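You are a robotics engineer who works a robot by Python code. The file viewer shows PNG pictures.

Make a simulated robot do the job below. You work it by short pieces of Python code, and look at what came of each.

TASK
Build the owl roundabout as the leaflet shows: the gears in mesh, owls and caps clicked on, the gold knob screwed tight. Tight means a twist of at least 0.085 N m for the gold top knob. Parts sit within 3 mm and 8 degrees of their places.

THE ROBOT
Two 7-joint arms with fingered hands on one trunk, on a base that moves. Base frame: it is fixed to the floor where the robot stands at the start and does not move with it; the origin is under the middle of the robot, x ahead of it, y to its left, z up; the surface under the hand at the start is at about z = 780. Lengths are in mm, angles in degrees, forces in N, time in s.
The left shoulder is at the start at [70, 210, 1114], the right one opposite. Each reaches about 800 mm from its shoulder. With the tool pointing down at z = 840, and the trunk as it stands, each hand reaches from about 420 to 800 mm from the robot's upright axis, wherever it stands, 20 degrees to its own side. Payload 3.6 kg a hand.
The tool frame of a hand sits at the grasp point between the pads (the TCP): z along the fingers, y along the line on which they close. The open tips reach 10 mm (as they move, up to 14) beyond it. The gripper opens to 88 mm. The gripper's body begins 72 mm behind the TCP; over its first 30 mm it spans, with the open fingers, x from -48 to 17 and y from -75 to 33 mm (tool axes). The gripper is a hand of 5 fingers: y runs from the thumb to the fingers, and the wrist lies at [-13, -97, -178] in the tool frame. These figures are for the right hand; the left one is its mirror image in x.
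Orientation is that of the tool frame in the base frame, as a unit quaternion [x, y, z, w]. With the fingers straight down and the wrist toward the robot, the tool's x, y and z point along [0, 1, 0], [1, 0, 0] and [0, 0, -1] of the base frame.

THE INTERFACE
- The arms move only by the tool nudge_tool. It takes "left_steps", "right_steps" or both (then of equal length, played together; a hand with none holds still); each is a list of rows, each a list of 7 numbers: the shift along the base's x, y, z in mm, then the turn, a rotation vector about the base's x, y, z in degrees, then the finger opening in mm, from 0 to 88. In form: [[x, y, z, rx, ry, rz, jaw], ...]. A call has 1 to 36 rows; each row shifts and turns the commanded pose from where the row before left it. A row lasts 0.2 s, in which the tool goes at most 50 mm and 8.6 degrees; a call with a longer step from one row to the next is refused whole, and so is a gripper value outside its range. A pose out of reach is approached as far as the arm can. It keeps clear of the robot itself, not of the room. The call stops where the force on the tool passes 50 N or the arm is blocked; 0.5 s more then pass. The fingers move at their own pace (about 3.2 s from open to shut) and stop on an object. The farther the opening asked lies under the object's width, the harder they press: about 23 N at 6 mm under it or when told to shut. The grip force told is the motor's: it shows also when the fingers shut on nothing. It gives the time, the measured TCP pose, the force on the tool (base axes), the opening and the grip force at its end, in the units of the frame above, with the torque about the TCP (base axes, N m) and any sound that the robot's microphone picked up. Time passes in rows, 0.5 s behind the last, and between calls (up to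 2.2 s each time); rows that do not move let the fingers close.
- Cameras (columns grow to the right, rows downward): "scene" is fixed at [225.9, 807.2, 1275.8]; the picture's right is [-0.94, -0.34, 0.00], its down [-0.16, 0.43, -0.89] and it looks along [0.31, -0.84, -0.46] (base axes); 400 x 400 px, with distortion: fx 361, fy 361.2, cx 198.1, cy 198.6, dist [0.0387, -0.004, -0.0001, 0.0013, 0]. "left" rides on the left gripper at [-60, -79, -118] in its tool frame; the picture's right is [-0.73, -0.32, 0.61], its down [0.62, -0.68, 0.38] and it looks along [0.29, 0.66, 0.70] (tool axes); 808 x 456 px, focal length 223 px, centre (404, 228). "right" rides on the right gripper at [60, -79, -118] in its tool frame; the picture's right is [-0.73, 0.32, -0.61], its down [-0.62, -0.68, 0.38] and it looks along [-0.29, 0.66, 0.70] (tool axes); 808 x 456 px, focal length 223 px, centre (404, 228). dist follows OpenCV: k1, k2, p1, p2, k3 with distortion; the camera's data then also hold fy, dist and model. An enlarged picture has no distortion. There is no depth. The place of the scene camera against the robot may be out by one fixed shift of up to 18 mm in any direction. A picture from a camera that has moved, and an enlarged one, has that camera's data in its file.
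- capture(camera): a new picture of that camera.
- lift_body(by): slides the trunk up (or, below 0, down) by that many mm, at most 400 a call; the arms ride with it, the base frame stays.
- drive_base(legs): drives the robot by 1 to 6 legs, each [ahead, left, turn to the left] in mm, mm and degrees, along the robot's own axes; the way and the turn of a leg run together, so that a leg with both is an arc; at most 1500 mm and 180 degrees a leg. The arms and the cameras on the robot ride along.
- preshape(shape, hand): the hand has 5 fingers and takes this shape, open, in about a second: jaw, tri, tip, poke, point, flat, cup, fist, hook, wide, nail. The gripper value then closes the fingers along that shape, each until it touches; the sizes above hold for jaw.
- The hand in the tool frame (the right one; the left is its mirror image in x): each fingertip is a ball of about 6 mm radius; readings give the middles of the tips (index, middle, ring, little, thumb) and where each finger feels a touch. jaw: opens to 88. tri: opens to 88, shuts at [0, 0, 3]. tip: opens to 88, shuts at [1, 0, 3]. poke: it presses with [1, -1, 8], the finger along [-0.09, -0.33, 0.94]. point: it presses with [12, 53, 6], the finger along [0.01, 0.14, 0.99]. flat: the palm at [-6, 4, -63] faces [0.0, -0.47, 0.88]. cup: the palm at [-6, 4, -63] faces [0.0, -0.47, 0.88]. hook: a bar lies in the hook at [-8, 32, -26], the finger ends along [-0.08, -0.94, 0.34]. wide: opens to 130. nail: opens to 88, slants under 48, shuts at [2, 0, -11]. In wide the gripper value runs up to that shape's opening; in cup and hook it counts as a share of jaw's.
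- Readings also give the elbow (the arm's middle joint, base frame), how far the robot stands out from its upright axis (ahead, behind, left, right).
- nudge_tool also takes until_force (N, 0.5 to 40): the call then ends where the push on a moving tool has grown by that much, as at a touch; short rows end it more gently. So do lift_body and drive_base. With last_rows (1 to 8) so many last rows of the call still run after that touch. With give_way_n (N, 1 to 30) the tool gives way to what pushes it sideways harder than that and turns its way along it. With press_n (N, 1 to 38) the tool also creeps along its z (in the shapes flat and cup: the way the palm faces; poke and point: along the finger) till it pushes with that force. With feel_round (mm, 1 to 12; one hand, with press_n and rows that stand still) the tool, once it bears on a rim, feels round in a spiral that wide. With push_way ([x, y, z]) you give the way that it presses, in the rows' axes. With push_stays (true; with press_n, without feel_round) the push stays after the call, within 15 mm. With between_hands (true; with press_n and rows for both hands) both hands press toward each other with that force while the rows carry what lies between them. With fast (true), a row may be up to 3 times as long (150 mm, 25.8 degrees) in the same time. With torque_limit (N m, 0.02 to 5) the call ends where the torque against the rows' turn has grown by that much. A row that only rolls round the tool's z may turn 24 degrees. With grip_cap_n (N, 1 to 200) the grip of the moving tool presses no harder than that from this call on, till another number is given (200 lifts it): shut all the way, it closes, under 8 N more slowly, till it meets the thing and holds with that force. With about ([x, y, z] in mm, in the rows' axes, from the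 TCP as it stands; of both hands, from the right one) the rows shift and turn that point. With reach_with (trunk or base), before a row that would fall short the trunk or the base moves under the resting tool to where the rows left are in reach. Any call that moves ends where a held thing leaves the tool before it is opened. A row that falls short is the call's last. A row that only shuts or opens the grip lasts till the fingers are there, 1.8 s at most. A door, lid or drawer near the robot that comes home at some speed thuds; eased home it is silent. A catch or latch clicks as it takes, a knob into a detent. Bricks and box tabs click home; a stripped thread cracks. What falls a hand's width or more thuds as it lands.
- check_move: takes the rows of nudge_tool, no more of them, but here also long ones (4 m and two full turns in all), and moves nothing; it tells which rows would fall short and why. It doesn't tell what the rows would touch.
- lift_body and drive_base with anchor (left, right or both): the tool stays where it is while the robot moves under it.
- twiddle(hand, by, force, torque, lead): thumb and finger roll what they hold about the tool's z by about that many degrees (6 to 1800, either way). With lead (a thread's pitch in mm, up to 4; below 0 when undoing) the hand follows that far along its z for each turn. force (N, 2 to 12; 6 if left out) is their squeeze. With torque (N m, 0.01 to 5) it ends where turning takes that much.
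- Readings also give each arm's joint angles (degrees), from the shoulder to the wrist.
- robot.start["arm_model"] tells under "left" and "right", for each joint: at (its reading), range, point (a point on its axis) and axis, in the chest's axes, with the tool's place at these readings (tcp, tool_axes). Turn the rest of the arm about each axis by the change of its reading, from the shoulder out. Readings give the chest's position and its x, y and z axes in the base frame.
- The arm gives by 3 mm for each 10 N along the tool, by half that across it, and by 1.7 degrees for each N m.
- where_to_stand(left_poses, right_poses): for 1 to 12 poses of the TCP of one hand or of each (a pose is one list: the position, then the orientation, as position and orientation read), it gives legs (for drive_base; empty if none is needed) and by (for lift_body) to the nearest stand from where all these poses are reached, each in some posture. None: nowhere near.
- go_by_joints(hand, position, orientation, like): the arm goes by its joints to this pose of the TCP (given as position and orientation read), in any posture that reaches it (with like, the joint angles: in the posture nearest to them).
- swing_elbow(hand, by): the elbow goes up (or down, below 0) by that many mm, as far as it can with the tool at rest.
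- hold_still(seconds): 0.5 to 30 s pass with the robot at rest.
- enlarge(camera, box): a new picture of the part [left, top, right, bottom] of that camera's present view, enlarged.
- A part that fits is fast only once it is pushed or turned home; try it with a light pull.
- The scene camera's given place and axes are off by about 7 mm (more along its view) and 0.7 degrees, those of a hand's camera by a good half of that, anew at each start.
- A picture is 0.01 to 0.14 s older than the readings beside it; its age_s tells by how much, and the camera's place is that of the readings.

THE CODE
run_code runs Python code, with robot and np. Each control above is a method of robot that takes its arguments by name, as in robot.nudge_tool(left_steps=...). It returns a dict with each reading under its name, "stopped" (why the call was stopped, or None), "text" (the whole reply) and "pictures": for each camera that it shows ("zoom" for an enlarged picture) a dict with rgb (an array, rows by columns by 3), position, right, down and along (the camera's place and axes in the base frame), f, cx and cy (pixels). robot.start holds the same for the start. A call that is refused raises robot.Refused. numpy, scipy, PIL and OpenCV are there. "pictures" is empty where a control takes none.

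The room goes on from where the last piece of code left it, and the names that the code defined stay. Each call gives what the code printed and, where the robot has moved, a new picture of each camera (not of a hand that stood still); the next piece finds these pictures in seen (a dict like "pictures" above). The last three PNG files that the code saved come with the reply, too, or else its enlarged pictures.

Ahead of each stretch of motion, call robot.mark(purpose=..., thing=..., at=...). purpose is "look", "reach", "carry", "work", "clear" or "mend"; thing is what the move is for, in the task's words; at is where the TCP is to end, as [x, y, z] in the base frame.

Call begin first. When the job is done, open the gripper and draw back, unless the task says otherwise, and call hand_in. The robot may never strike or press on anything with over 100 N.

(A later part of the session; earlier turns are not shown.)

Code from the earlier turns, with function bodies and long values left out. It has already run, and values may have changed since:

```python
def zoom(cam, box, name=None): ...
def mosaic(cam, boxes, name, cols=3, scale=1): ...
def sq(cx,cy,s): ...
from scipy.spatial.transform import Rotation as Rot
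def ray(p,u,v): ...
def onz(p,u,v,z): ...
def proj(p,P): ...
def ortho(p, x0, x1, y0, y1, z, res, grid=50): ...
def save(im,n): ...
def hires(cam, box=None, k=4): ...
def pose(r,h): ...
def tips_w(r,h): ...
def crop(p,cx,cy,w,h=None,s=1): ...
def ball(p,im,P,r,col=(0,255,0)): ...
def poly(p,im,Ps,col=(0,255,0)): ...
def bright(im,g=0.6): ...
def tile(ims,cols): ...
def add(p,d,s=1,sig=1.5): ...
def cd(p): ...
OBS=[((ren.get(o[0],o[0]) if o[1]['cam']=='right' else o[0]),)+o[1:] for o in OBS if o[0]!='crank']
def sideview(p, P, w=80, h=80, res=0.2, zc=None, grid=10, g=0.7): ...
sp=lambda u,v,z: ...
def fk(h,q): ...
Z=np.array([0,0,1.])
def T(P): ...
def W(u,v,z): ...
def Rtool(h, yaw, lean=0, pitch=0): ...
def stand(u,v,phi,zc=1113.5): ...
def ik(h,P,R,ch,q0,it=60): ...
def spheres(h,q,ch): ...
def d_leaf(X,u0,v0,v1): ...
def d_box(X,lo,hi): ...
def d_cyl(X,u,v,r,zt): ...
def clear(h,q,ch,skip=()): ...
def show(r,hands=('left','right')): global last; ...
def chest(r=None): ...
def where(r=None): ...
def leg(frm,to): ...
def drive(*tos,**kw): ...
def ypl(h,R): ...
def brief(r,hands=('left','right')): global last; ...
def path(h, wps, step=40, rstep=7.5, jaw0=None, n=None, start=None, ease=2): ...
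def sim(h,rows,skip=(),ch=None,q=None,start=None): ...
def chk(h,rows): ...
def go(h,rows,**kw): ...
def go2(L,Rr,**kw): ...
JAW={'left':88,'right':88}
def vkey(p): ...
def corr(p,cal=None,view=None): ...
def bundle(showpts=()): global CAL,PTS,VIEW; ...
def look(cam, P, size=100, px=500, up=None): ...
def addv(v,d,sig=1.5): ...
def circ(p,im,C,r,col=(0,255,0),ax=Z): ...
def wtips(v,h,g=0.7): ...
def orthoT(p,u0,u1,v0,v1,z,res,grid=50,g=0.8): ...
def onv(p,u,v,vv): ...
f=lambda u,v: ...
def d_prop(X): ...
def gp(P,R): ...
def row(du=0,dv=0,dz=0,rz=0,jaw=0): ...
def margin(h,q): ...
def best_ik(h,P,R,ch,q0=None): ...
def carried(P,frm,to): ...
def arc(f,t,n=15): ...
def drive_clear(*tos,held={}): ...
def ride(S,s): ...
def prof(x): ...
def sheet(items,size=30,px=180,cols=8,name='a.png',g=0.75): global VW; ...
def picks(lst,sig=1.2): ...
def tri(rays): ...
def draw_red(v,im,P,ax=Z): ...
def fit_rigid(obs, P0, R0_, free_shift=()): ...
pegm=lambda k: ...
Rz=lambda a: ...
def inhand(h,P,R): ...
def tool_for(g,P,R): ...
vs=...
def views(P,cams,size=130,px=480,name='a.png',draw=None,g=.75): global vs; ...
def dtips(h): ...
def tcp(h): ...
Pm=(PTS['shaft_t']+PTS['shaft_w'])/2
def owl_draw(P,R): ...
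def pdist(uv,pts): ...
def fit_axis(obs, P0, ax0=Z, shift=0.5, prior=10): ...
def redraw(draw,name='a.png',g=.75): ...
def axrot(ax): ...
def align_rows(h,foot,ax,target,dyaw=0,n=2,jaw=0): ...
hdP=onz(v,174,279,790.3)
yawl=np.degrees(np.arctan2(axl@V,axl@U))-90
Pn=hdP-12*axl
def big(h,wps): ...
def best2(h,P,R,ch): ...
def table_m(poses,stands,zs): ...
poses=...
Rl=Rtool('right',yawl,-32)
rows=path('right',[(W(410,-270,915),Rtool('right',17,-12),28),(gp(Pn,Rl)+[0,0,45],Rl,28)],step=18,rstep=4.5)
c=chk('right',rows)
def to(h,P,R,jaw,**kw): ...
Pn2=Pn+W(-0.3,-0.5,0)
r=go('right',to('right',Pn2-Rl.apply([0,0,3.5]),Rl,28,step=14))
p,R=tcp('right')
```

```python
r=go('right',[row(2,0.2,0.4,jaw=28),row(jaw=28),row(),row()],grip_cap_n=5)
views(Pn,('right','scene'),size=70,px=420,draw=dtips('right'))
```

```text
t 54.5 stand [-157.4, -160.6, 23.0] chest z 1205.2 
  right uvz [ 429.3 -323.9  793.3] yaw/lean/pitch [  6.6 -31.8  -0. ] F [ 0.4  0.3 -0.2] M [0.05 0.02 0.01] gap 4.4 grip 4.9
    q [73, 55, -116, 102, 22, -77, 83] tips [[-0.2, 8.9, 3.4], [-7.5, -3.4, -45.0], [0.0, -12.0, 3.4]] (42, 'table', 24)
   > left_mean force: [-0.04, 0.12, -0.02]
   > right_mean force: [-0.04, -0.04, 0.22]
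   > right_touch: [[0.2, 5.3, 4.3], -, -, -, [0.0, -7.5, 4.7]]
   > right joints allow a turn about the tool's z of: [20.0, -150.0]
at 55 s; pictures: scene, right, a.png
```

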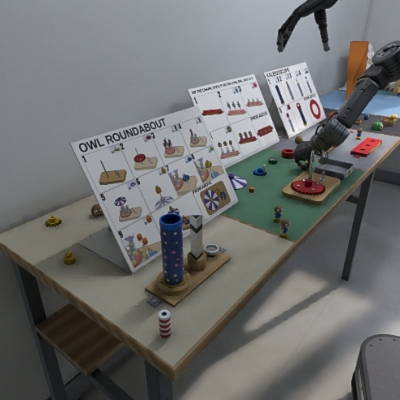

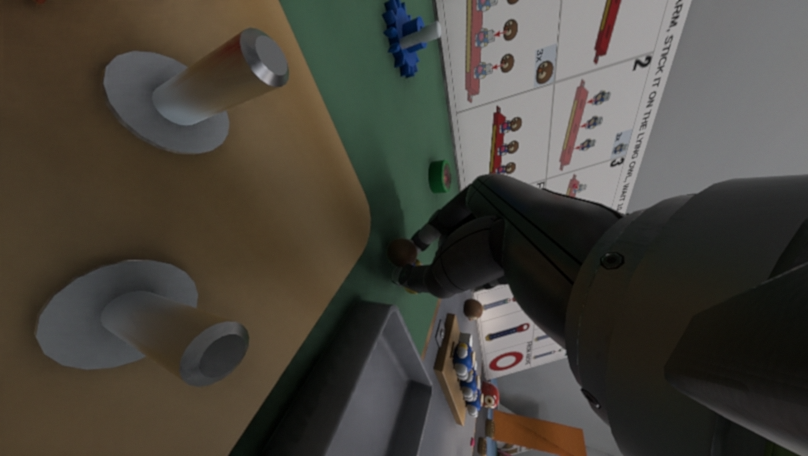

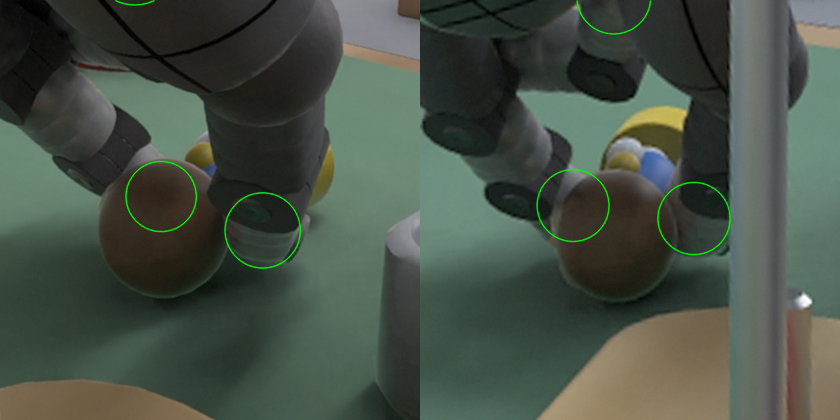

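```python
Rpl=Rtool('right',62,57); Pt=PTS['peg3']+[0,0,37]-Rpl.apply([0,-1.3,3.5]); p0,Rr=tcp('right')
robot.mark(purpose='carry',thing='owl',at=(Pt-[0,0,17]).tolist())
rows=path('right',[(p0+W(3,0,45),Rtool('right',8,-28),0),(Pt+W(55,-55,35),Rtool('right',50,40),0),(Pt+W(8,-8,14),Rpl,0),(Pt,Rpl,0)],step=22,rstep=6.5,start=(p0,Rr))
sim('right',rows); c=chk('right',rows)
if 'every row' in c['text']:
    r=go('right',rows); p,R=tcp('right'); Ph=p+R.apply([0,-1.3,3.5])+[0,0,11]
    views(Ph-[0,0,20],('right','scene','left'),size=80,px=480,draw=owl_draw(Ph,Rz(0)))
```

```text
sim 20 rows; min clear (49, 'table', 24) row 0 max err 0 q end [60.0, 51.0, -93.0, 64.0, 159.0, -62.0, -46.0]
check: every row is in reach
right fingertips at the last pose, as now bent (base frame): [[298.0, -266.0, 850.0], [320.0, -307.0, 870.0], [327.0, -318.0, 861.0], [333.0, -325.0, 857.0], [284.0, -281.0, 849.0]]
t 59.1 stand [-157.4, -160.6, 23.0] chest z 1204.7 
  right uvz [ 365.8 -170.6  851.7] yaw/lean/pitch [61.8 56.8  0.2] F [-0.2 -1.  -0.6] M [0.02 0.02 0.01] gap 4.5 grip 4.8
    q [49, 51, -74, 66, 145, -64, -38] tips [[-0.2, 8.9, 3.4], [-7.9, -2.5, -48.3], [0.5, -12.5, 3.1]] (59, 'shaft', 22)
   > right_touch: [[0.3, 5.2, 3.6], -, -, -, [0.9, -8.4, 3.2]]
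   > right joints allow a turn about the tool's z of: [130.0, -20.0]
at 59 s; pictures: scene, right, a.png
```

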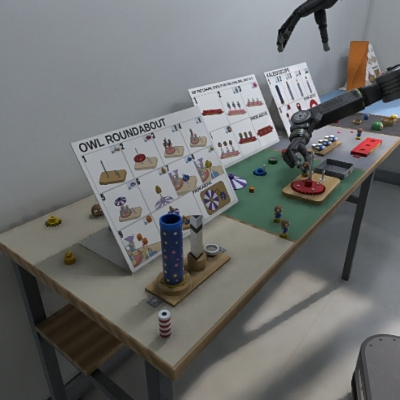

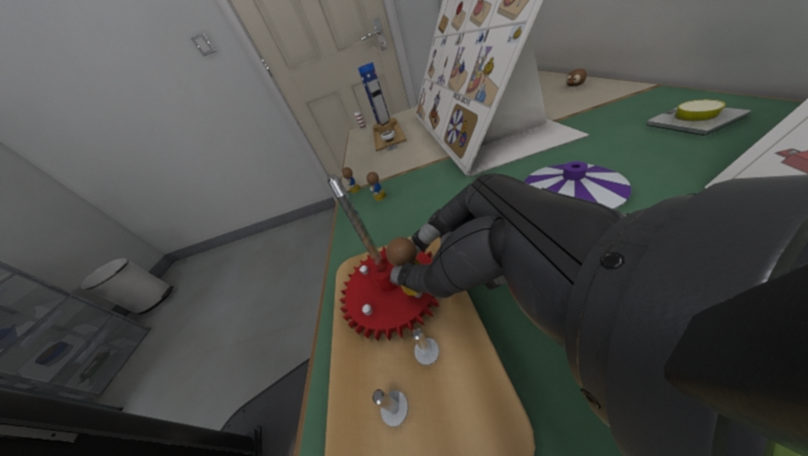

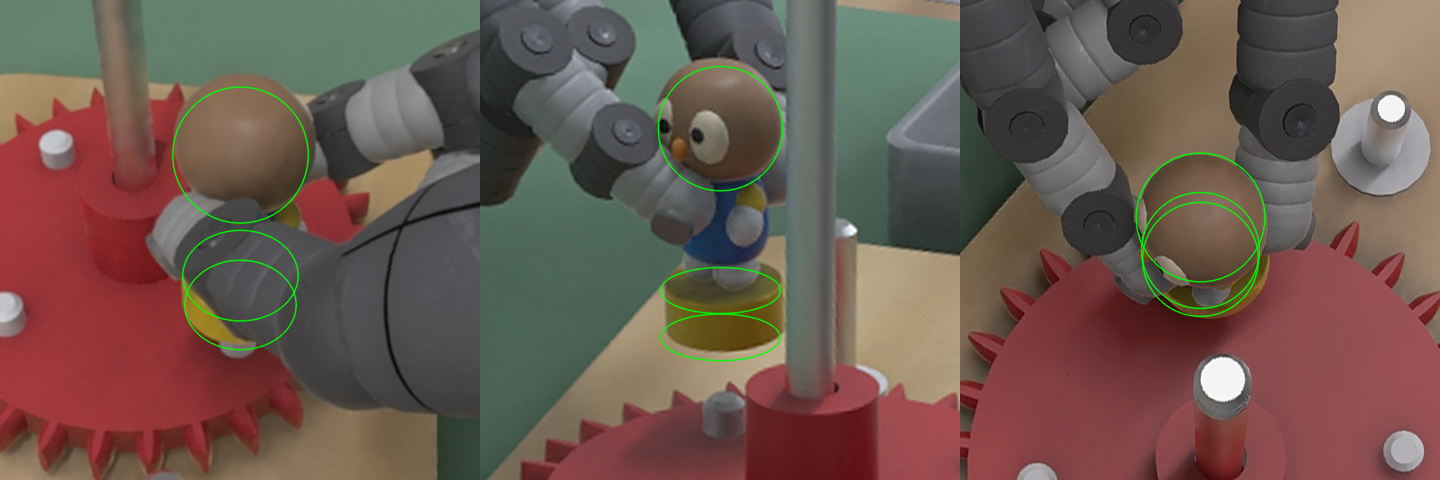

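```python
print('peg in scene',proj(vs[1],PTS['peg3']),'(243,398)','peg2 left',proj(vs[2],PTS['peg2']),'(444,450)','pin left',proj(vs[2],PTS['piny_t']),'(430,107)','peg0 right',proj(vs[0],PTS['peg0']),'(56,141)')
Pf,ax=fit_axis([(0,'pt',0,0,[(243.5,142)]),(0,'circ',-37.5,10,[(186,310),(215,340),(250,346)]),(1,'pt',0,0,[(241,119)]),(1,'circ',-29.5,10,[(185,284),(304,284),(245,307)]),(1,'circ',-37.5,10,[(185,328),(245,352),(303,328)]),
(2,'pt',0,0,[(242,219)]),(2,'circ',-29.5,10,[(309,258),(255,310)]),(2,'circ',-37.5,10,[(255,319)])],Ph)
print('foot',T(Pf-37.5*ax),'peg',T(PTS['peg3']))
rows=align_rows('right',Pf-37.5*ax,ax,PTS['peg3']+[0,0,2],0,3)+[row(dz=-1.5)]*7
r=go('right',rows,until_force=2.5)
p,R=tcp('right'); Ph=p+R.apply([0,-1.3,3.5])+[0,0,12.5]; print('foot z',Ph[2]-37.5)
views(PTS['peg3']+[0,0,15],('right','scene','left'),size=70,px=380)
```

```text
peg in scene [244.09 396.46] (243,398) peg2 left [441.5  440.64] (444,450) pin left [425.81 104.59] (430,107) peg0 right [258.63 160.94] (56,141)
fit rms 0.66 shifts [ 0.67 -0.08 -0.03  0.13  0.57  0.39] P [ 362.6  -169.46  863.43] tilt uv [0.84 1.64]
foot [ 362.05 -170.53  825.95] peg [ 361.8  -169.17  813.57]
t 61.6 stand [-157.4, -160.6, 23.0] chest z 1204.7 STOPPED: stopped in row 10 (right hand): the force on the tool changed by as much as was asked; the commanded pose now lies on the row's line, as far along as the tool got
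  right uvz [ 364.2 -169.8  834.6] yaw/lean/pitch [61.8 57.  -1.5] F [ 0.  -0.4  1.5] M [ 0.    0.   -0.03] gap 4.5 grip 4.6
    q [45, 49, -69, 62, 143, -66, -41] tips [[-0.2, 8.9, 3.4], [-7.9, -2.5, -48.3], [1.9, -12.3, 3.4]] (46, 'table', 22)
   > right_touch: [[1.6, 5.3, 3.3], -, -, -, [1.5, -6.9, 2.7]]
   > right joints allow a turn about the tool's z of: [130.0, -20.0]
   > heard: snap
   > stopped in row 10 (right hand): the force on the tool changed by as much as was asked; the commanded pose now lies on the row's line, as far along as the tool got
foot z 808.5719931211361
at 62 s; pictures: scene, right, a.png
```

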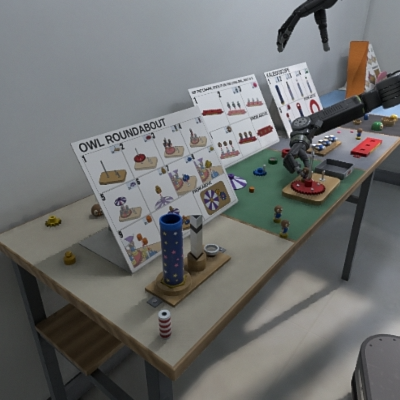

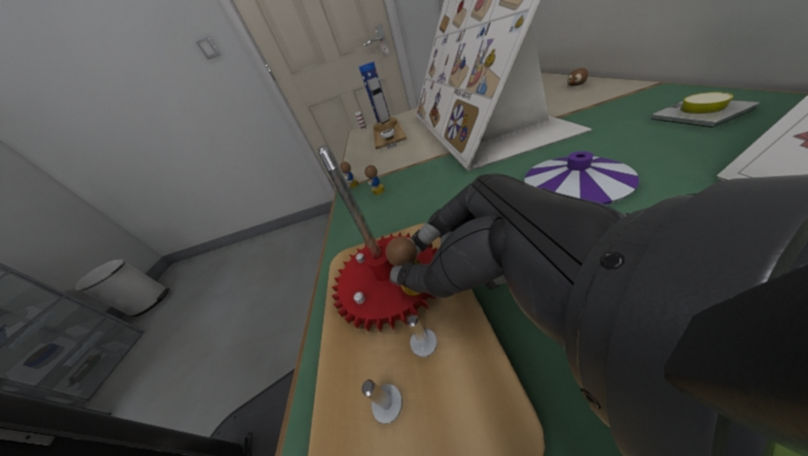

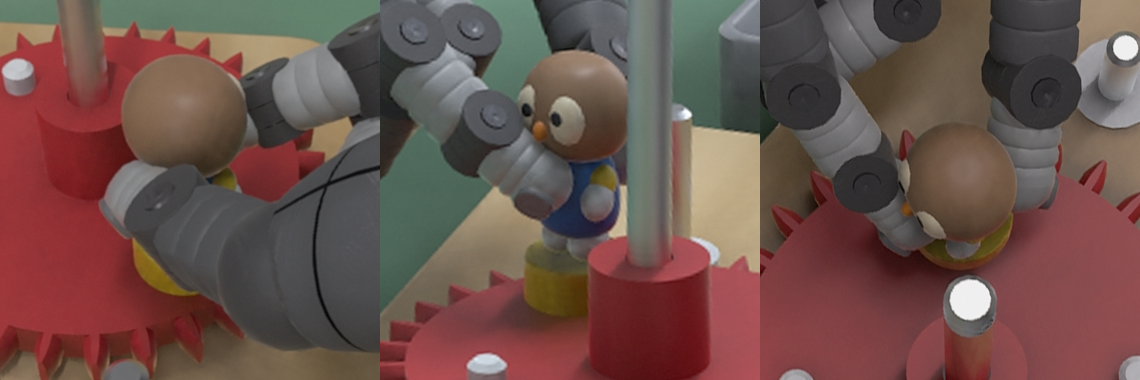

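```python
robot.mark(purpose='work',thing='owl',at=pose(last,'right')[0].tolist())
Pc=PTS['peg3']; Pc2=Pm+Rot.from_euler('z',-8,degrees=True).apply(Pc-Pm)
rows=align_rows('right',Pc,Z,Pc2+[0,0,0.3],10,4)
c=chk('right',rows)
if 'every row' in c['text']:
    r=go('right',rows,until_force=4)
    views(PTS['peg3']+[0,0,15],('scene','left'),size=110,px=440)
```

```text
check: every row is in reach
right fingertips at the last pose, as now bent (base frame): [[292.0, -266.0, 833.0], [323.0, -304.0, 855.0], [333.0, -313.0, 846.0], [339.0, -319.0, 840.0], [280.0, -283.0, 834.0]]
t 63.0 stand [-157.5, -160.5, 23.0] chest z 1204.8 
  right uvz [ 361.3 -171.3  836.2] yaw/lean/pitch [71.7 57.  -1.5] F [0.6 1.6 1.6] M [-0.01 -0.03 -0.05] gap 2.8 grip 2.9
    q [49, 43, -70, 52, 140, -78, -45] tips [[-0.2, 8.9, 3.4], [-6.5, -1.6, -47.1], [1.9, -12.3, 3.4]] (46, 'table', 22)
   > right_touch: [[-0.6, 5.3, 4.6], -, -, -, [1.7, -6.8, 2.7]]
   > right joints allow a turn about the tool's z of: [130.0, 0.0]
at 63 s; pictures: scene, right, a.png
```

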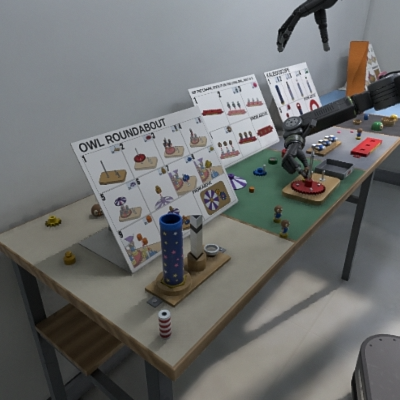

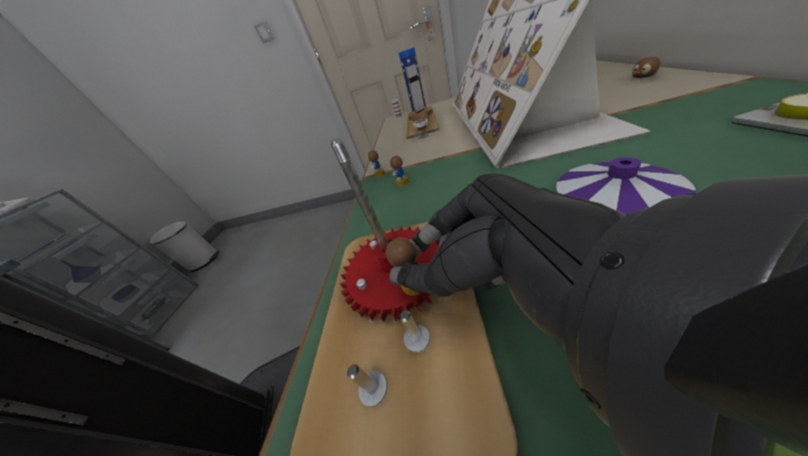

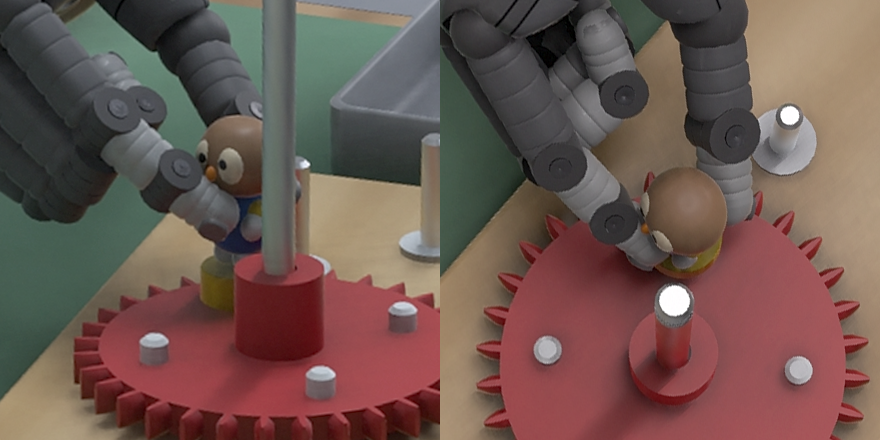

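```python
p0,Rr=tcp('right')
robot.mark(purpose='clear',thing='owl',at=(p0+W(35,-11,12)).tolist())
r=go('right',[row(jaw=22),row(8,-2.5,1,jaw=22),row(14,-4.5,4,jaw=22),row(13,-4,7,jaw=22)])
RA=Rtool('right',68,20); tipo=np.array([0,-1,3.5]); PA=PTS['headA']-[0,0,13]; Pt=PA-RA.apply(tipo)
robot.mark(purpose='reach',thing='owl',at=Pt.tolist())
rows=path('right',[(W(420,-120,900),Rtool('right',66,36),32),(W(375,10,895),Rtool('right',67,22),32),(Pt+[0,0,48],RA,32)],step=28)
sim('right',rows+[row(dz=-24)]*2); c=chk('right',rows+[row(dz=-24)]*2)
if 'every row' in c['text']:
    r=go('right',rows)
    views(PTS['headA'],('right','scene'),size=100,px=450,draw=lambda v,im:(dtips('right')(v,im),owl_draw(PTS['headA'],Rz(0))(v,im)))
```

```text
t 65.3 stand [-157.5, -160.5, 23.0] chest z 1205.0 
  right uvz [ 388.9 -180.1  844. ] yaw/lean/pitch [71.7 57.  -1.5] F [ 0.3 -0.7 -0.7] M [-0.01  0.01  0.01] gap 22.0 grip 0.0
    q [64, 39, -100, 40, 164, -81, -55] tips [[0.5, 17.3, 3.5], [-8.1, -4.2, -40.4], [0.4, -18.9, 2.2]] (55, 'table', 22)
   > right hand out of reach, approached as far as the arm can: row 4 (row 4: joint 5, 6 at its end (1 is at the shoulder); short by 8.0 mm and 0.0 degrees)
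   > right joints allow a turn about the tool's z of: [120.0, 0.0]
sim 15 rows; min clear (47, 'shaft', 17) row 14 max err 0 q end [82.0, 19.0, -125.0, 74.0, 130.0, -14.0, -15.0]
check: every row is in reach
right fingertips at the last pose, as now bent (base frame): [[342.0, -38.0, 804.0], [346.0, -68.0, 843.0], [355.0, -79.0, 844.0], [363.0, -87.0, 846.0], [320.0, -65.0, 806.0]]
t 69.1 stand [-157.5, -160.5, 23.0] chest z 1204.2 
  right uvz [332.3  55.6 855.5] yaw/lean/pitch [68.  19.7 -0.3] F [-0.1 -0.3  1.1] M [-0.02  0.   -0.01] gap 31.4 grip 0.2
    q [85, 24, -118, 82, 109, -20, 5] tips [[-0.3, 22.5, 4.2], [-8.1, -4.2, -40.4], [0.4, -22.6, 1.6]] (83, 'shaft', 17)
   > right joints allow a turn about the tool's z of: [0.0, -60.0]
at 69 s; pictures: scene, right, a.png
```

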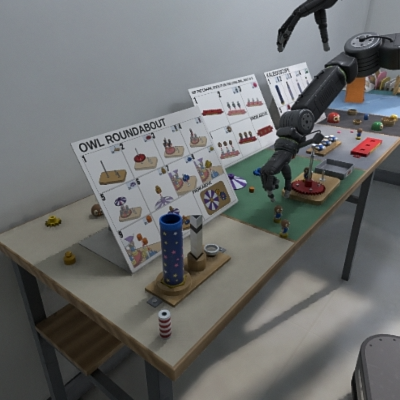

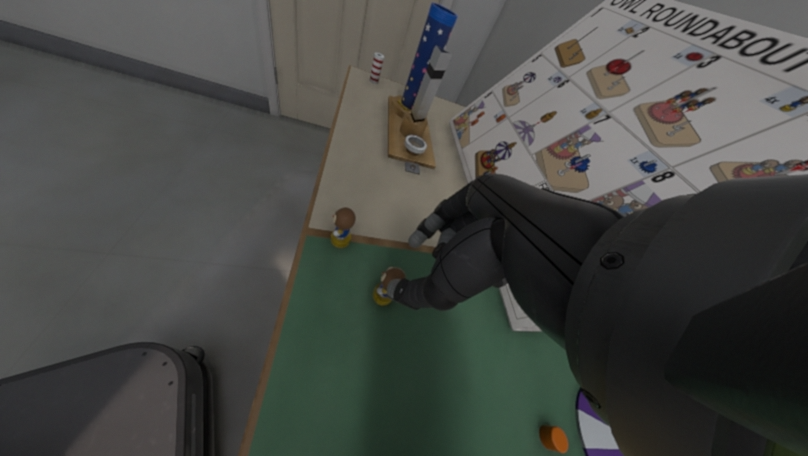

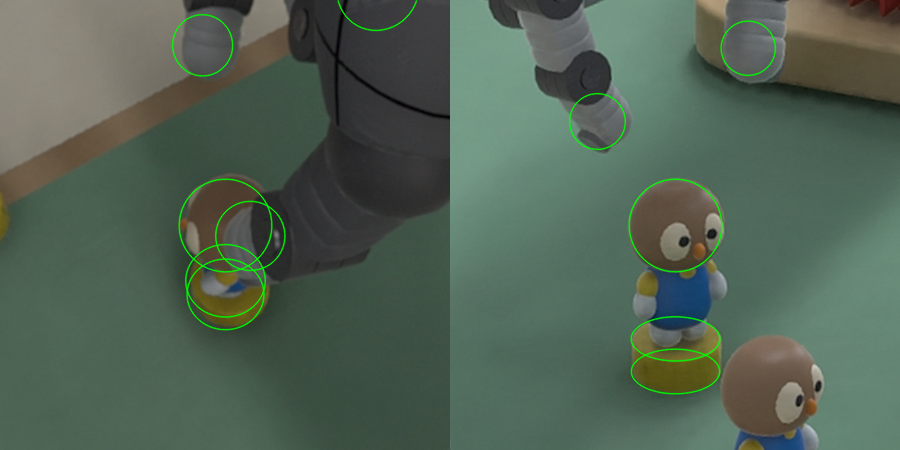

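```python
def pinch_view(h,P,cams,size=60,px=420,name='a.png'):
    p,R=tcp(h); print('target in tool',R.inv().apply(P-p))
    views(P,cams,size=size,px=px,name=name,draw=lambda v,im:([ball(v,im,p+R.apply(last[h+'_fingertips'][i]),5.7) for i in (0,4)],ball(v,im,P+[0,0,13],10.3,(255,0,0))))
r=go('right',to('right',Pt,RA,32,step=14))
pinch_view('right',PA,('right','scene'))
```

```text
t 70.3 stand [-157.4, -160.6, 23.0] chest z 1204.2 
  right uvz [331.   54.9 808.4] yaw/lean/pitch [68.2 19.9  0.1] F [-0.3 -0.9 -0.4] M [ 0.01  0.   -0.02] gap 31.4 grip 0.1
    q [77, 22, -114, 75, 110, -20, -2] tips [[-0.3, 22.5, 4.2], [-8.1, -4.2, -40.4], [0.4, -22.6, 1.6]] (45, 'shaft', 16)
   > right joints allow a turn about the tool's z of: [0.0, -50.0]
target in tool [-0.99  0.04  3.51]
at 70 s; pictures: scene, right, a.png
```

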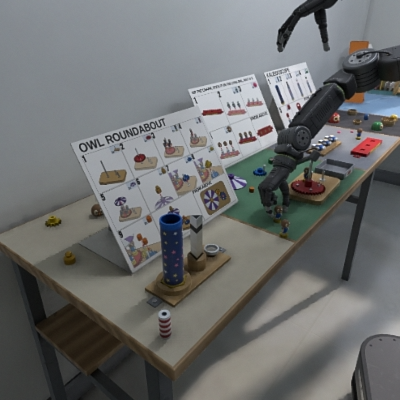

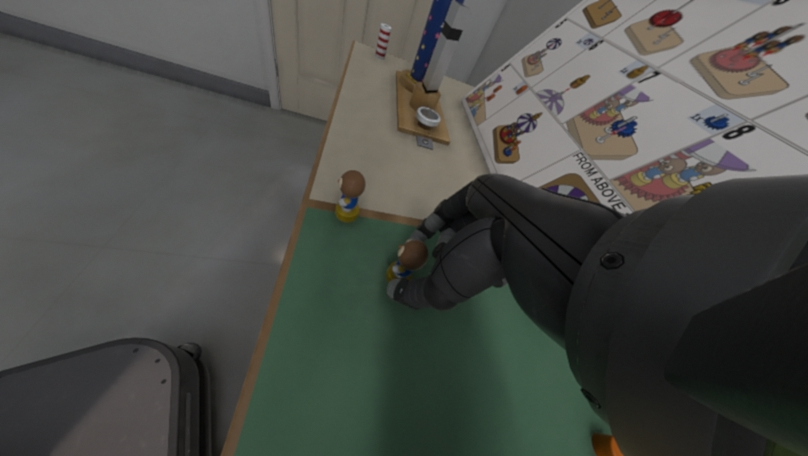

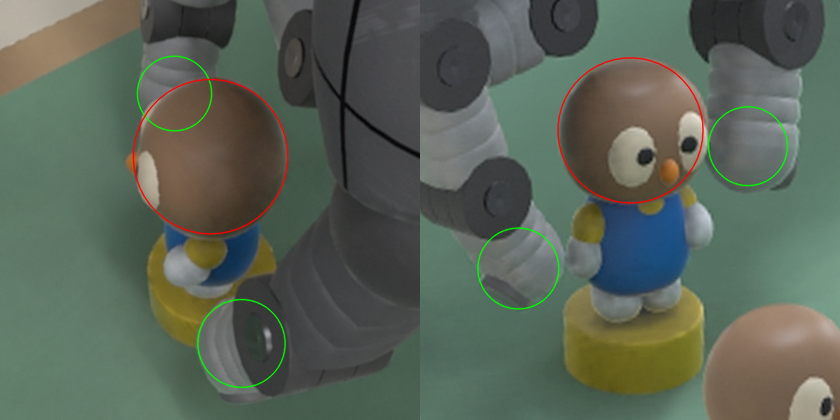

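```python
r=go('right',[row(0.8,0.3,0.3,jaw=32),row(jaw=32),row(),row()],grip_cap_n=5)
pinch_view('right',PA,('right','scene'),name='b.png')
for k in range(4): PTS['peg%d'%k]=Pm+[0,0,828.3]+Rz(42).apply(pegm(k)*[1.02,1.02,1])
OBS=[o for o in OBS if not o[0].startswith('peg')]
sheet([(c,'peg%d'%k) for c in ('scene',) for k in range(3)])
```

```text
t 72.4 stand [-157.5, -160.5, 23.0] chest z 1204.2 
  right uvz [333.2  55.5 809.6] yaw/lean/pitch [68. 20.  0.] F [-0.2  0.3  1.1] M [ 0.02 -0.02 -0.01] gap 10.9 grip 5.1
    q [77, 22, -114, 75, 110, -20, -2] tips [[-0.4, 9.7, 3.3], [-7.1, -2.7, -44.5], [0.2, -13.4, 2.1]] (47, 'shaft', 16)
   > left_mean force: [0.0, 0.07, -0.11]
   > right_mean force: [0.0, 0.07, 0.34]
   > right_touch: [[-0.5, 7.5, 4.1], -, -, -, [0.9, -9.4, 2.1]]
   > right joints allow a turn about the tool's z of: [0.0, -50.0]
target in tool [-0.58 -0.96  5.24]
at 72 s; pictures: scene, right, b.png, a.png
```

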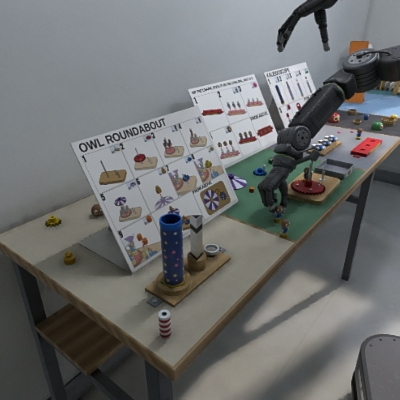

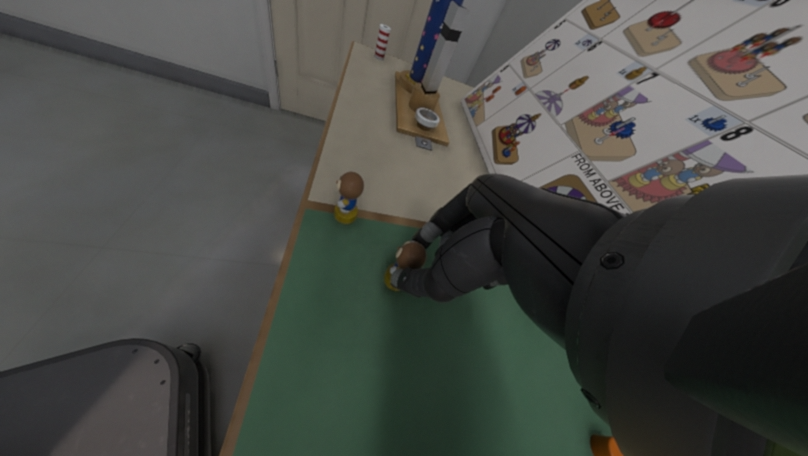

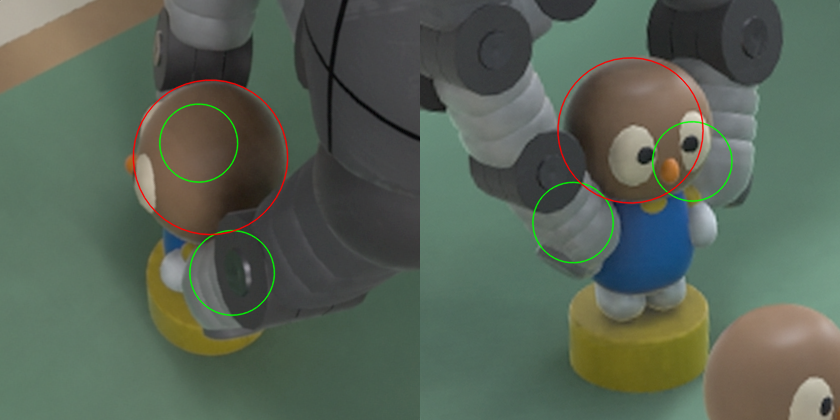

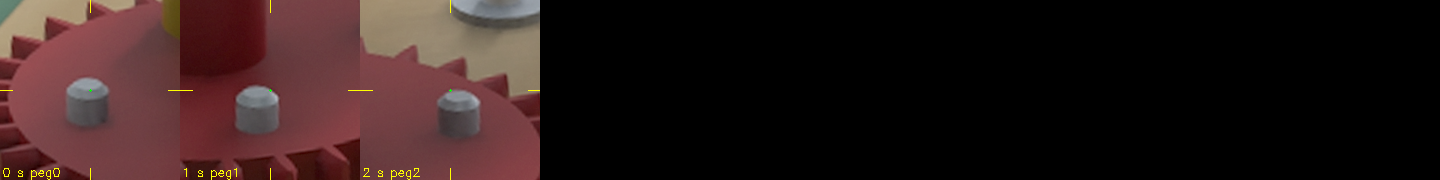

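```python
def setpegs(a):
    for k in range(4): PTS['peg%d'%k]=Pm+[0,0,828.3]+Rz(a).apply(pegm(k)*[1.02,1.02,1])
setpegs(38.3)
Rp=Rtool('right',-3,20); tipo=np.array([0,-1.5,3]); Pt=PTS['peg2']+[0,0,36]-Rp.apply(tipo); p0,Rr=tcp('right')
robot.mark(purpose='carry',thing='owl',at=(Pt-[0,0,17]).tolist())
rows=path('right',[(p0+W(-3,-5,55),Rtool('right',64,20),0),(W(305,-70,945),Rtool('right',35,20),0),(W(298,-172,935),Rtool('right',2,20),0),(Pt+W(-4,-4,30),Rp,0),(Pt,Rp,0)],step=30,rstep=6.5,start=(p0,Rr))
sim('right',rows); c=chk('right',rows+[row(dz=-17)])
if 'every row' in c['text']:
    r=go('right',rows); p,R=tcp('right'); Ph=p+R.apply(tipo)+[0,0,11.5]
    views(Ph-[0,0,20],('right','scene','left'),size=90,px=480,draw=lambda v,im:(owl_draw(Ph,Rz(0))(v,im),[circ(v,im,PTS['peg%d'%k],2.3,(0,255,255)) for k in range(3)]))
```

```text
sim 18 rows; min clear (21, 'shaft', 22) row 17 max err 0 q end [79.0, 60.0, -121.0, 130.0, 11.0, -65.0, 133.0]
check: every row is in reach
right fingertips at the last pose, as now bent (base frame): [[256.0, -260.0, 831.0], [236.0, -277.0, 875.0], [228.0, -290.0, 876.0], [223.0, -300.0, 877.0], [234.0, -252.0, 832.0]]
t 76.5 stand [-157.4, -160.6, 23.0] chest z 1204.8 
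  right uvz [ 315.2 -168.3  852.5] yaw/lean/pitch [-2.8 19.9  0.1] F [-0.1 -0.6  0.3] M [-0.01  0.03 -0.01] gap 9.8 grip 5.1
    q [77, 60, -119, 130, 11, -66, 132] tips [[-0.4, 9.7, 3.3], [-6.8, -2.6, -48.0], [0.2, -13.4, 2.1]] (21, 'shaft', 22)
   > right_touch: [[0.5, 6.6, 3.9], -, -, -, [0.1, -9.9, 2.0]]
   > right joints allow a turn about the tool's z of: [50.0, -350.0]
at 76 s; pictures: scene, right, a.png
```

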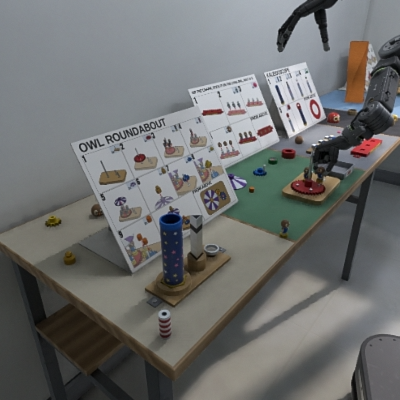

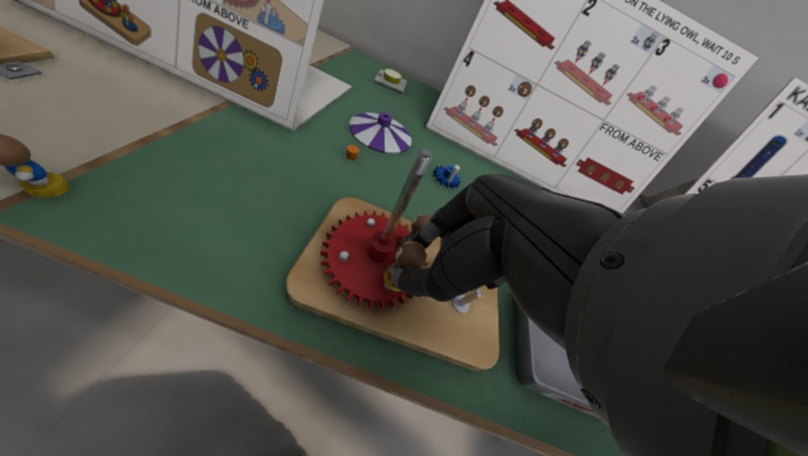

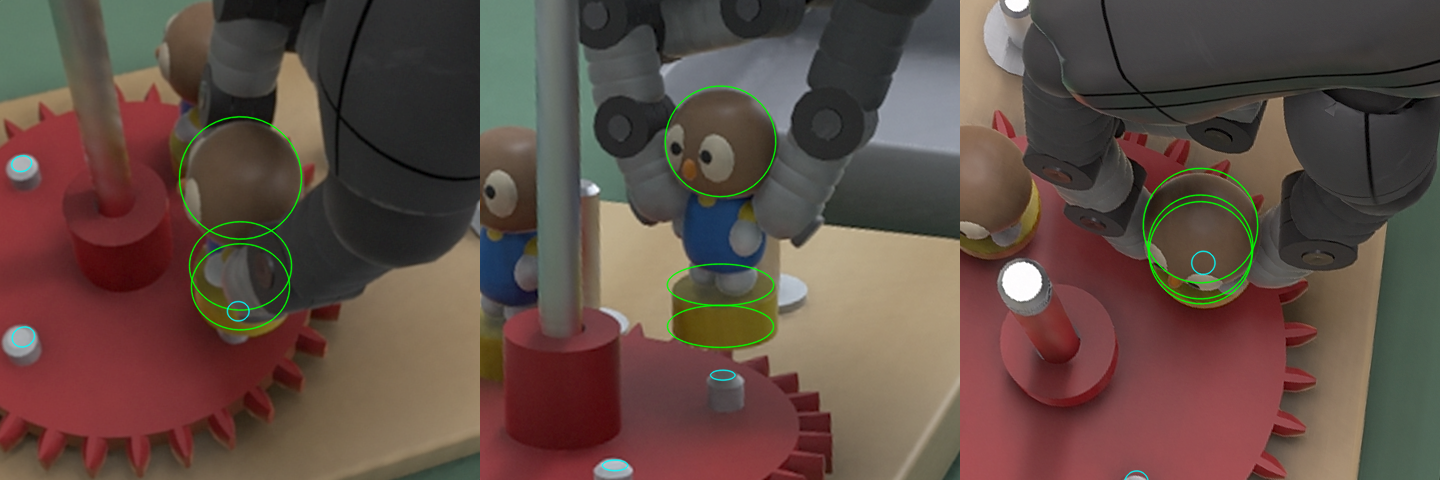

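```python
def anchor(i,refs):
    d=np.mean([np.array(uv)-proj(vs[i],P) for P,uv in refs],0); vs[i]['cx']+=d[0]; vs[i]['cy']+=d[1]; print('view',i,'shift px',d)
anchor(0,[(PTS['peg0'],(22,164)),(PTS['peg1'],(21,338))]); anchor(1,[(PTS['peg2'],(246,376))]); anchor(2,[(PTS['shaft_t'],(61,281))])
Pf,ax=fit_axis([(0,'pt',0,0,[(243,181)]),(0,'circ',-37.5,10,[(242,338),(193,290)]),(1,'pt',0,0,[(241,143)]),(1,'circ',-29.5,10,[(191,287),(298,287)]),(1,'circ',-37.5,10,[(244,351),(192,328),(297,328)]),
(2,'pt',0,0,[(243,228)]),(2,'circ',-37.5,10,[(243,310)])],Ph)
print('foot',T(Pf-37.5*ax),'peg',T(PTS['peg2']))
robot.mark(purpose='work',thing='owl',at=(Pt-[0,0,17]).tolist())
rows=align_rows('right',Pf-37.5*ax,ax,PTS['peg2']+[0,0,2],0,3)+[row(dz=-1.5)]*8
r=go('right',rows,until_force=3.5)
p,R=tcp('right'); print('foot z',(p+R.apply(tipo))[2]-26)
views(PTS['peg2']+[0,0,15],('scene','left'),size=90,px=400,draw=owl_draw(PTS['peg2']+[0,0,31],Rz(0)))
```

```text
view 0 shift px [-0.52  1.23]
view 1 shift px [3.69 1.36]
view 2 shift px [-1.76  8.59]
fit rms 0.52 shifts [-0.08  0.23 -0.72 -0.03  0.52 -0.3 ] P [ 313.48 -168.28  860.4 ] tilt uv [ 1.36 -0.82]
foot [ 312.6  -167.74  822.92] peg [ 312.85 -166.85  813.7 ]
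t 79.1 stand [-157.5, -160.5, 23.0] chest z 1204.8 STOPPED: stopped in row 11 (right hand): the force on the tool changed by as much as was asked; the commanded pose now lies on the row's line, as far along as the tool got
  right uvz [ 314.8 -169.5  837.9] yaw/lean/pitch [-2.9 19.2 -1.4] F [0.8 0.2 0.9] M [ 0.02 -0.02  0.02] gap 8.6 grip 5.3
    q [74, 58, -119, 128, 8, -67, 133] tips [[-0.4, 10.9, 4.0], [-6.8, -2.6, -48.0], [0.2, -13.4, 2.1]] (20, 'shaft', 22)
   > right_touch: [[-0.3, 7.0, 3.6], -, -, -, [0.8, -9.5, 1.3]]
   > right joints allow a turn about the tool's z of: [50.0, -350.0]
   > heard: snap
   > stopped in row 11 (right hand): the force on the tool changed by as much as was asked; the commanded pose now lies on the row's line, as far along as the tool got
foot z 808.7162245783462
at 79 s; pictures: scene, right, a.png
```

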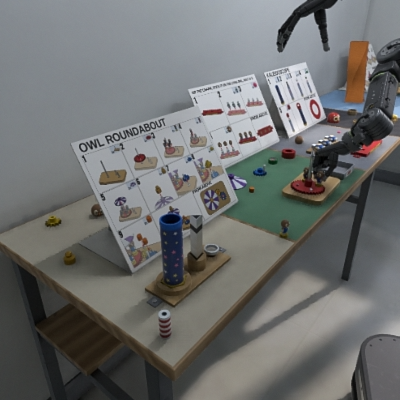

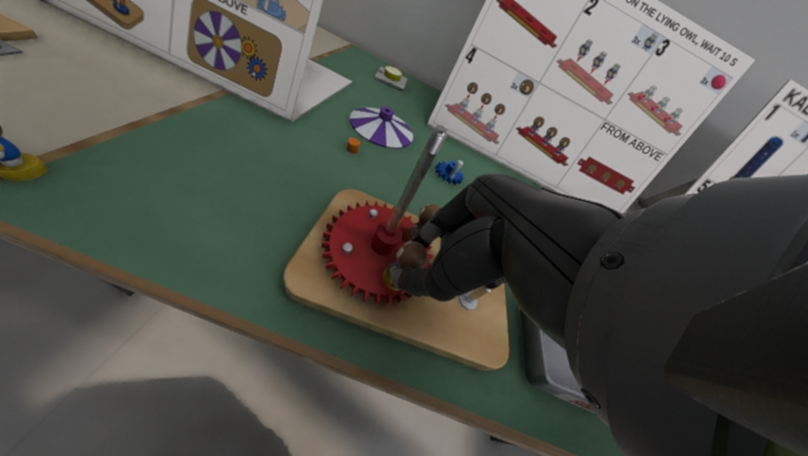

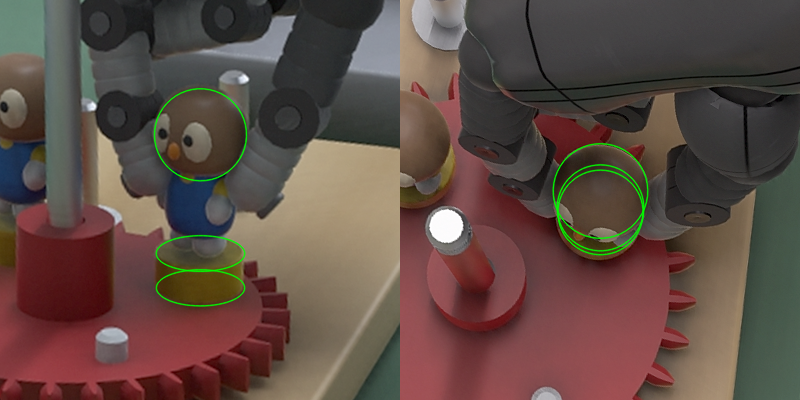

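```python
p0,Rr=tcp('right')
robot.mark(purpose='clear',thing='owl',at=W(305,-290,930).tolist())
rows=[row(-1,0,0,jaw=20)]+path('right',[(p0+W(-4,-24,5),Rr,20),(W(305,-240,890),Rtool('right',8,20),20),(W(320,-300,935),Rtool('right',20,20),20)],step=25,start=(p0+W(-1,0,0),Rr),jaw0=20)
c=chk('right',rows); assert 'every row' in c['text']
r=go('right',rows)
RB=Rtool('left',46,20); PB=PTS['headB']-[0,0,13]; Pt=PB-RB.apply([0,-1.3,3.5])
robot.mark(purpose='reach',thing='owl',at=Pt.tolist())
r=robot.preshape(shape='tip',hand='left'); brief(r,['left'])
rows=path('left',[(W(300,95,980),Rtool('left',40,15),32),(Pt+[0,0,75],RB,32)],step=24)
sim('left',rows+[row(dz=-25)]*3); c=chk('left',rows+[row(dz=-25)]*3)
table_m([('left',(283,111,808),46,20),('left',(363,-127,850),-45,20),('left',(320,-30,880),0,20)],[where()],[1204])
```

```text
check: every row is in reach
right fingertips at the last pose, as now bent (base frame): [[222.0, -382.0, 931.0], [210.0, -406.0, 977.0], [207.0, -422.0, 978.0], [207.0, -433.0, 979.0], [197.0, -383.0, 932.0]]
t 82.3 stand [-157.4, -160.6, 23.0] chest z 1204.0 
  right uvz [ 318.7 -299.8  933.5] yaw/lean/pitch [20.  20.   0.1] F [-1.   0.3 -0.3] M [-0.01 -0.04 -0.03] gap 20.0 grip 0.0
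    q [86, 100, -111, 133, 56, -33, 57] tips [[0.4, 16.7, 2.9], [-7.3, -2.7, -40.0], [0.2, -17.0, 3.1]] (155, 'shaft', 22)
   > right joints allow a turn about the tool's z of: [60.0, -10.0]
t 83.2 stand [-157.5, -160.5, 23.0] chest z 1204.0 
  left uvz [ 347.5  -19.5 1204.7] yaw/lean/pitch [23.  -0.2  0.2] F [-0.3  0.5  0.2] M [ 0.03  0.01 -0.01] gap 86.0 grip 0.1
    q [124, 8, -99, 87, 87, -81, 80] tips [[0.1, 47.4, 1.5], [8.3, -3.1, -35.9], [0.2, -50.8, 1.1]] (309, 'owlleaf', 22)
sim 19 rows; min clear (48, 'table', 22) row 18 max err 0 q end [81.0, 30.0, -124.0, 105.0, 20.0, -60.0, 141.0]
check: every row is in reach
left fingertips at the last pose, as now bent (base frame): [[347.0, 44.0, 806.0], [292.0, 38.0, 839.0], [282.0, 49.0, 840.0], [276.0, 57.0, 843.0], [260.0, -2.0, 807.0]]
1204 (np.float64(-157.5), np.float64(-160.5), np.float64(23.0)) [20, 20, 39]
at 83 s; pictures: scene, right
```

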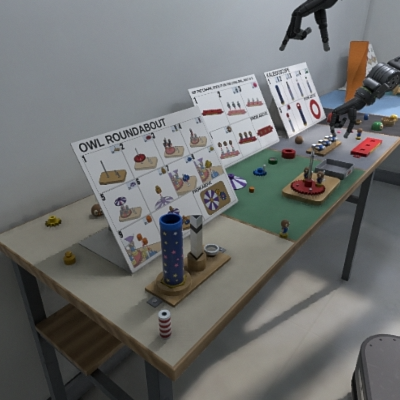

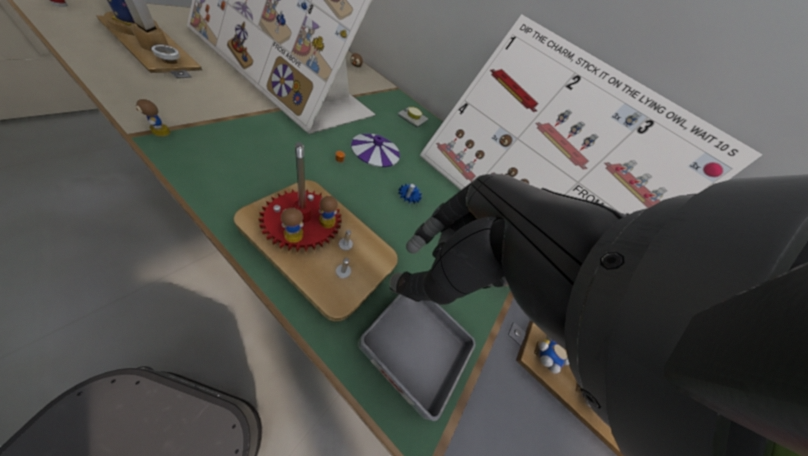

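```python
sheet([('left','peg0'),('left','peg1'),('left','shaft_t'),('left','piny_t'),('left','pinb_t'),('left','headB'),('scene','peg0'),('scene','peg1'),('right','peg0'),('right','peg1'),('right','shaft_t'),('right','piny_t'),('right','pinb_t'),('right','headB'),('scene','shaft_t'),('scene','pinb_t')],name='b.png')
r=go('left',rows)
pinch_view('left',PB,('left','scene','right'),size=160,px=420)
```

```text
t 87.6 stand [-157.4, -160.6, 23.0] chest z 1205.5 
  left uvz [283.8 115.  883.3] yaw/lean/pitch [46.  20.1  0.3] F [-0.7 -0.5 -0.7] M [ 0.01 -0.01  0.01] gap 31.0 grip 0.0
    q [92, 33, -123, 114, 30, -63, 137] tips [[0.2, 22.5, 3.5], [6.8, -3.4, -40.6], [-0.1, -23.0, 1.6]] (124, 'table', 22)
   > left joints allow a turn about the tool's z of: [360.0, -70.0]
target in tool [24.18 -2.58 74.46]
at 88 s; pictures: scene, left, b.png, a.png
```

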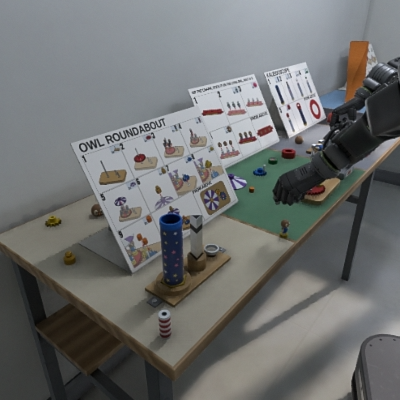

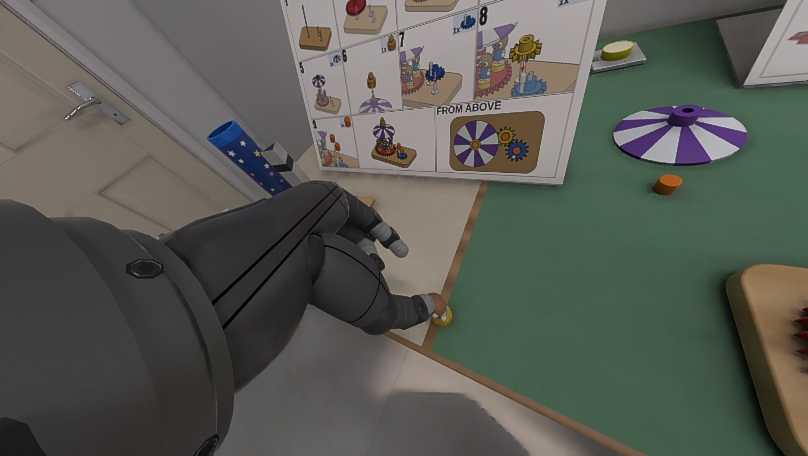

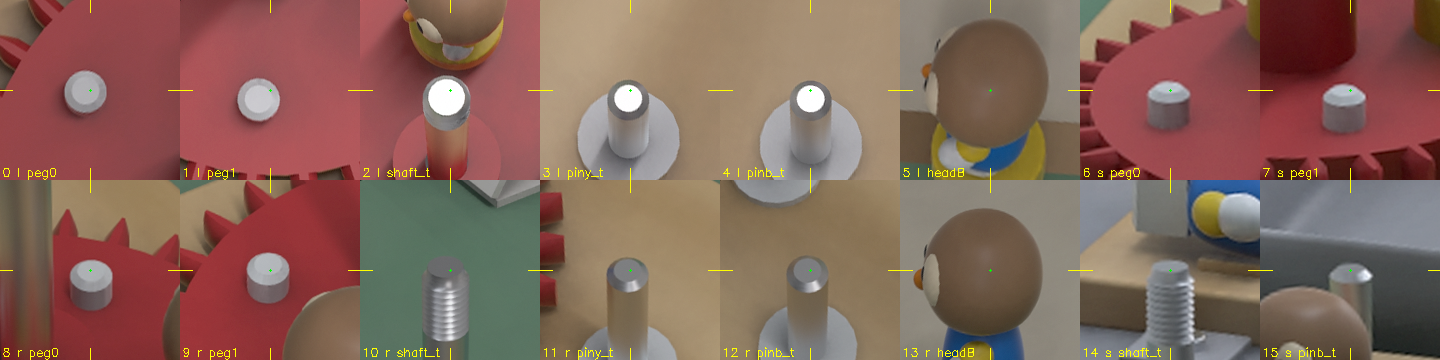

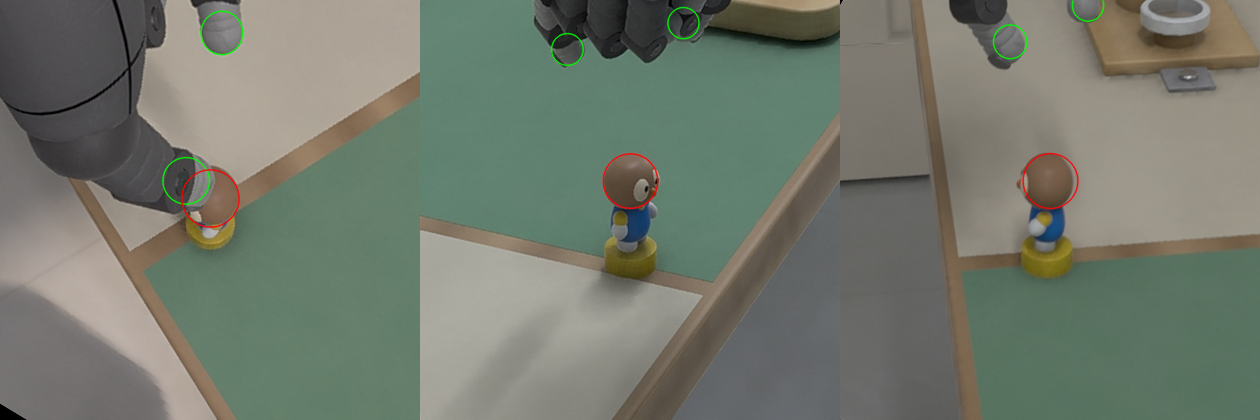

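```python
picks([(85,90),(258,99),(446,97),(628,98),(810,98),(989,83),(1168,87),(1344,90),(91,269),(268,263),(446,266),(627,268),(807,267),(984,272),(1169,268),(1350,269)],1.5)
bundle(['peg0','peg1','shaft_t','shaft_w','piny_t','pinb_t','headB','headD'])
Pm=(PTS['shaft_t']+PTS['shaft_w'])/2; Pm[2]=0
PB=PTS['headB']-[0,0,12.5]; Pt=PB-RB.apply([0,-1.3,3.5])
r=go('left',to('left',Pt,RB,32,step=18))
pinch_view('left',PB,('left','scene','right'))
```

```text
scene [-0.36 -7.7  -2.15 -0.25 -0.96 -0.06]
left [-0.44 -3.59  2.52 -0.27  0.15 -0.03]
right [-5.38  4.5  -8.92 -0.51 -0.43 -0.1 ]
view rms [0.32 0.23 0.2  0.03 0.07 0.04]
rms 0.51 [('dBR', 'scene', [0.1, 2.2]), ('screw', 'scene', [-2.5, -0.0]), ('g1', 'right', [-2.1, -0.5])]
{'peg0': [363.7, -127.6, 813.9], 'peg1': [318.9, -120.7, 813.8], 'shaft_t': [338.1, -146.9, 920.6], 'shaft_w': [337.9, -146.7, 799.9], 'piny_t': [357.3, -210.6, 829.9], 'pinb_t': [329.2, -238.6, 829.9], 'headB': [283.6, 110.7, 817.4], 'headD': [390.3, -782.4, 817.4]}
t 89.1 stand [-157.5, -160.5, 23.0] chest z 1204.5 
  left uvz [281.6 110.4 807.6] yaw/lean/pitch [46.1 19.9 -0.2] F [-0.2  0.  -0.4] M [-0.05 -0.02  0.  ] gap 31.0 grip 0.0
    q [79, 31, -122, 106, 19, -62, 139] tips [[0.2, 22.5, 3.5], [6.8, -3.4, -40.6], [-0.1, -23.0, 1.6]] (50, 'table', 22)
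   > left joints allow a turn about the tool's z of: [360.0, -70.0]
target in tool [-0.52  1.99  3.05]
at 89 s; pictures: scene, left, a.png
```

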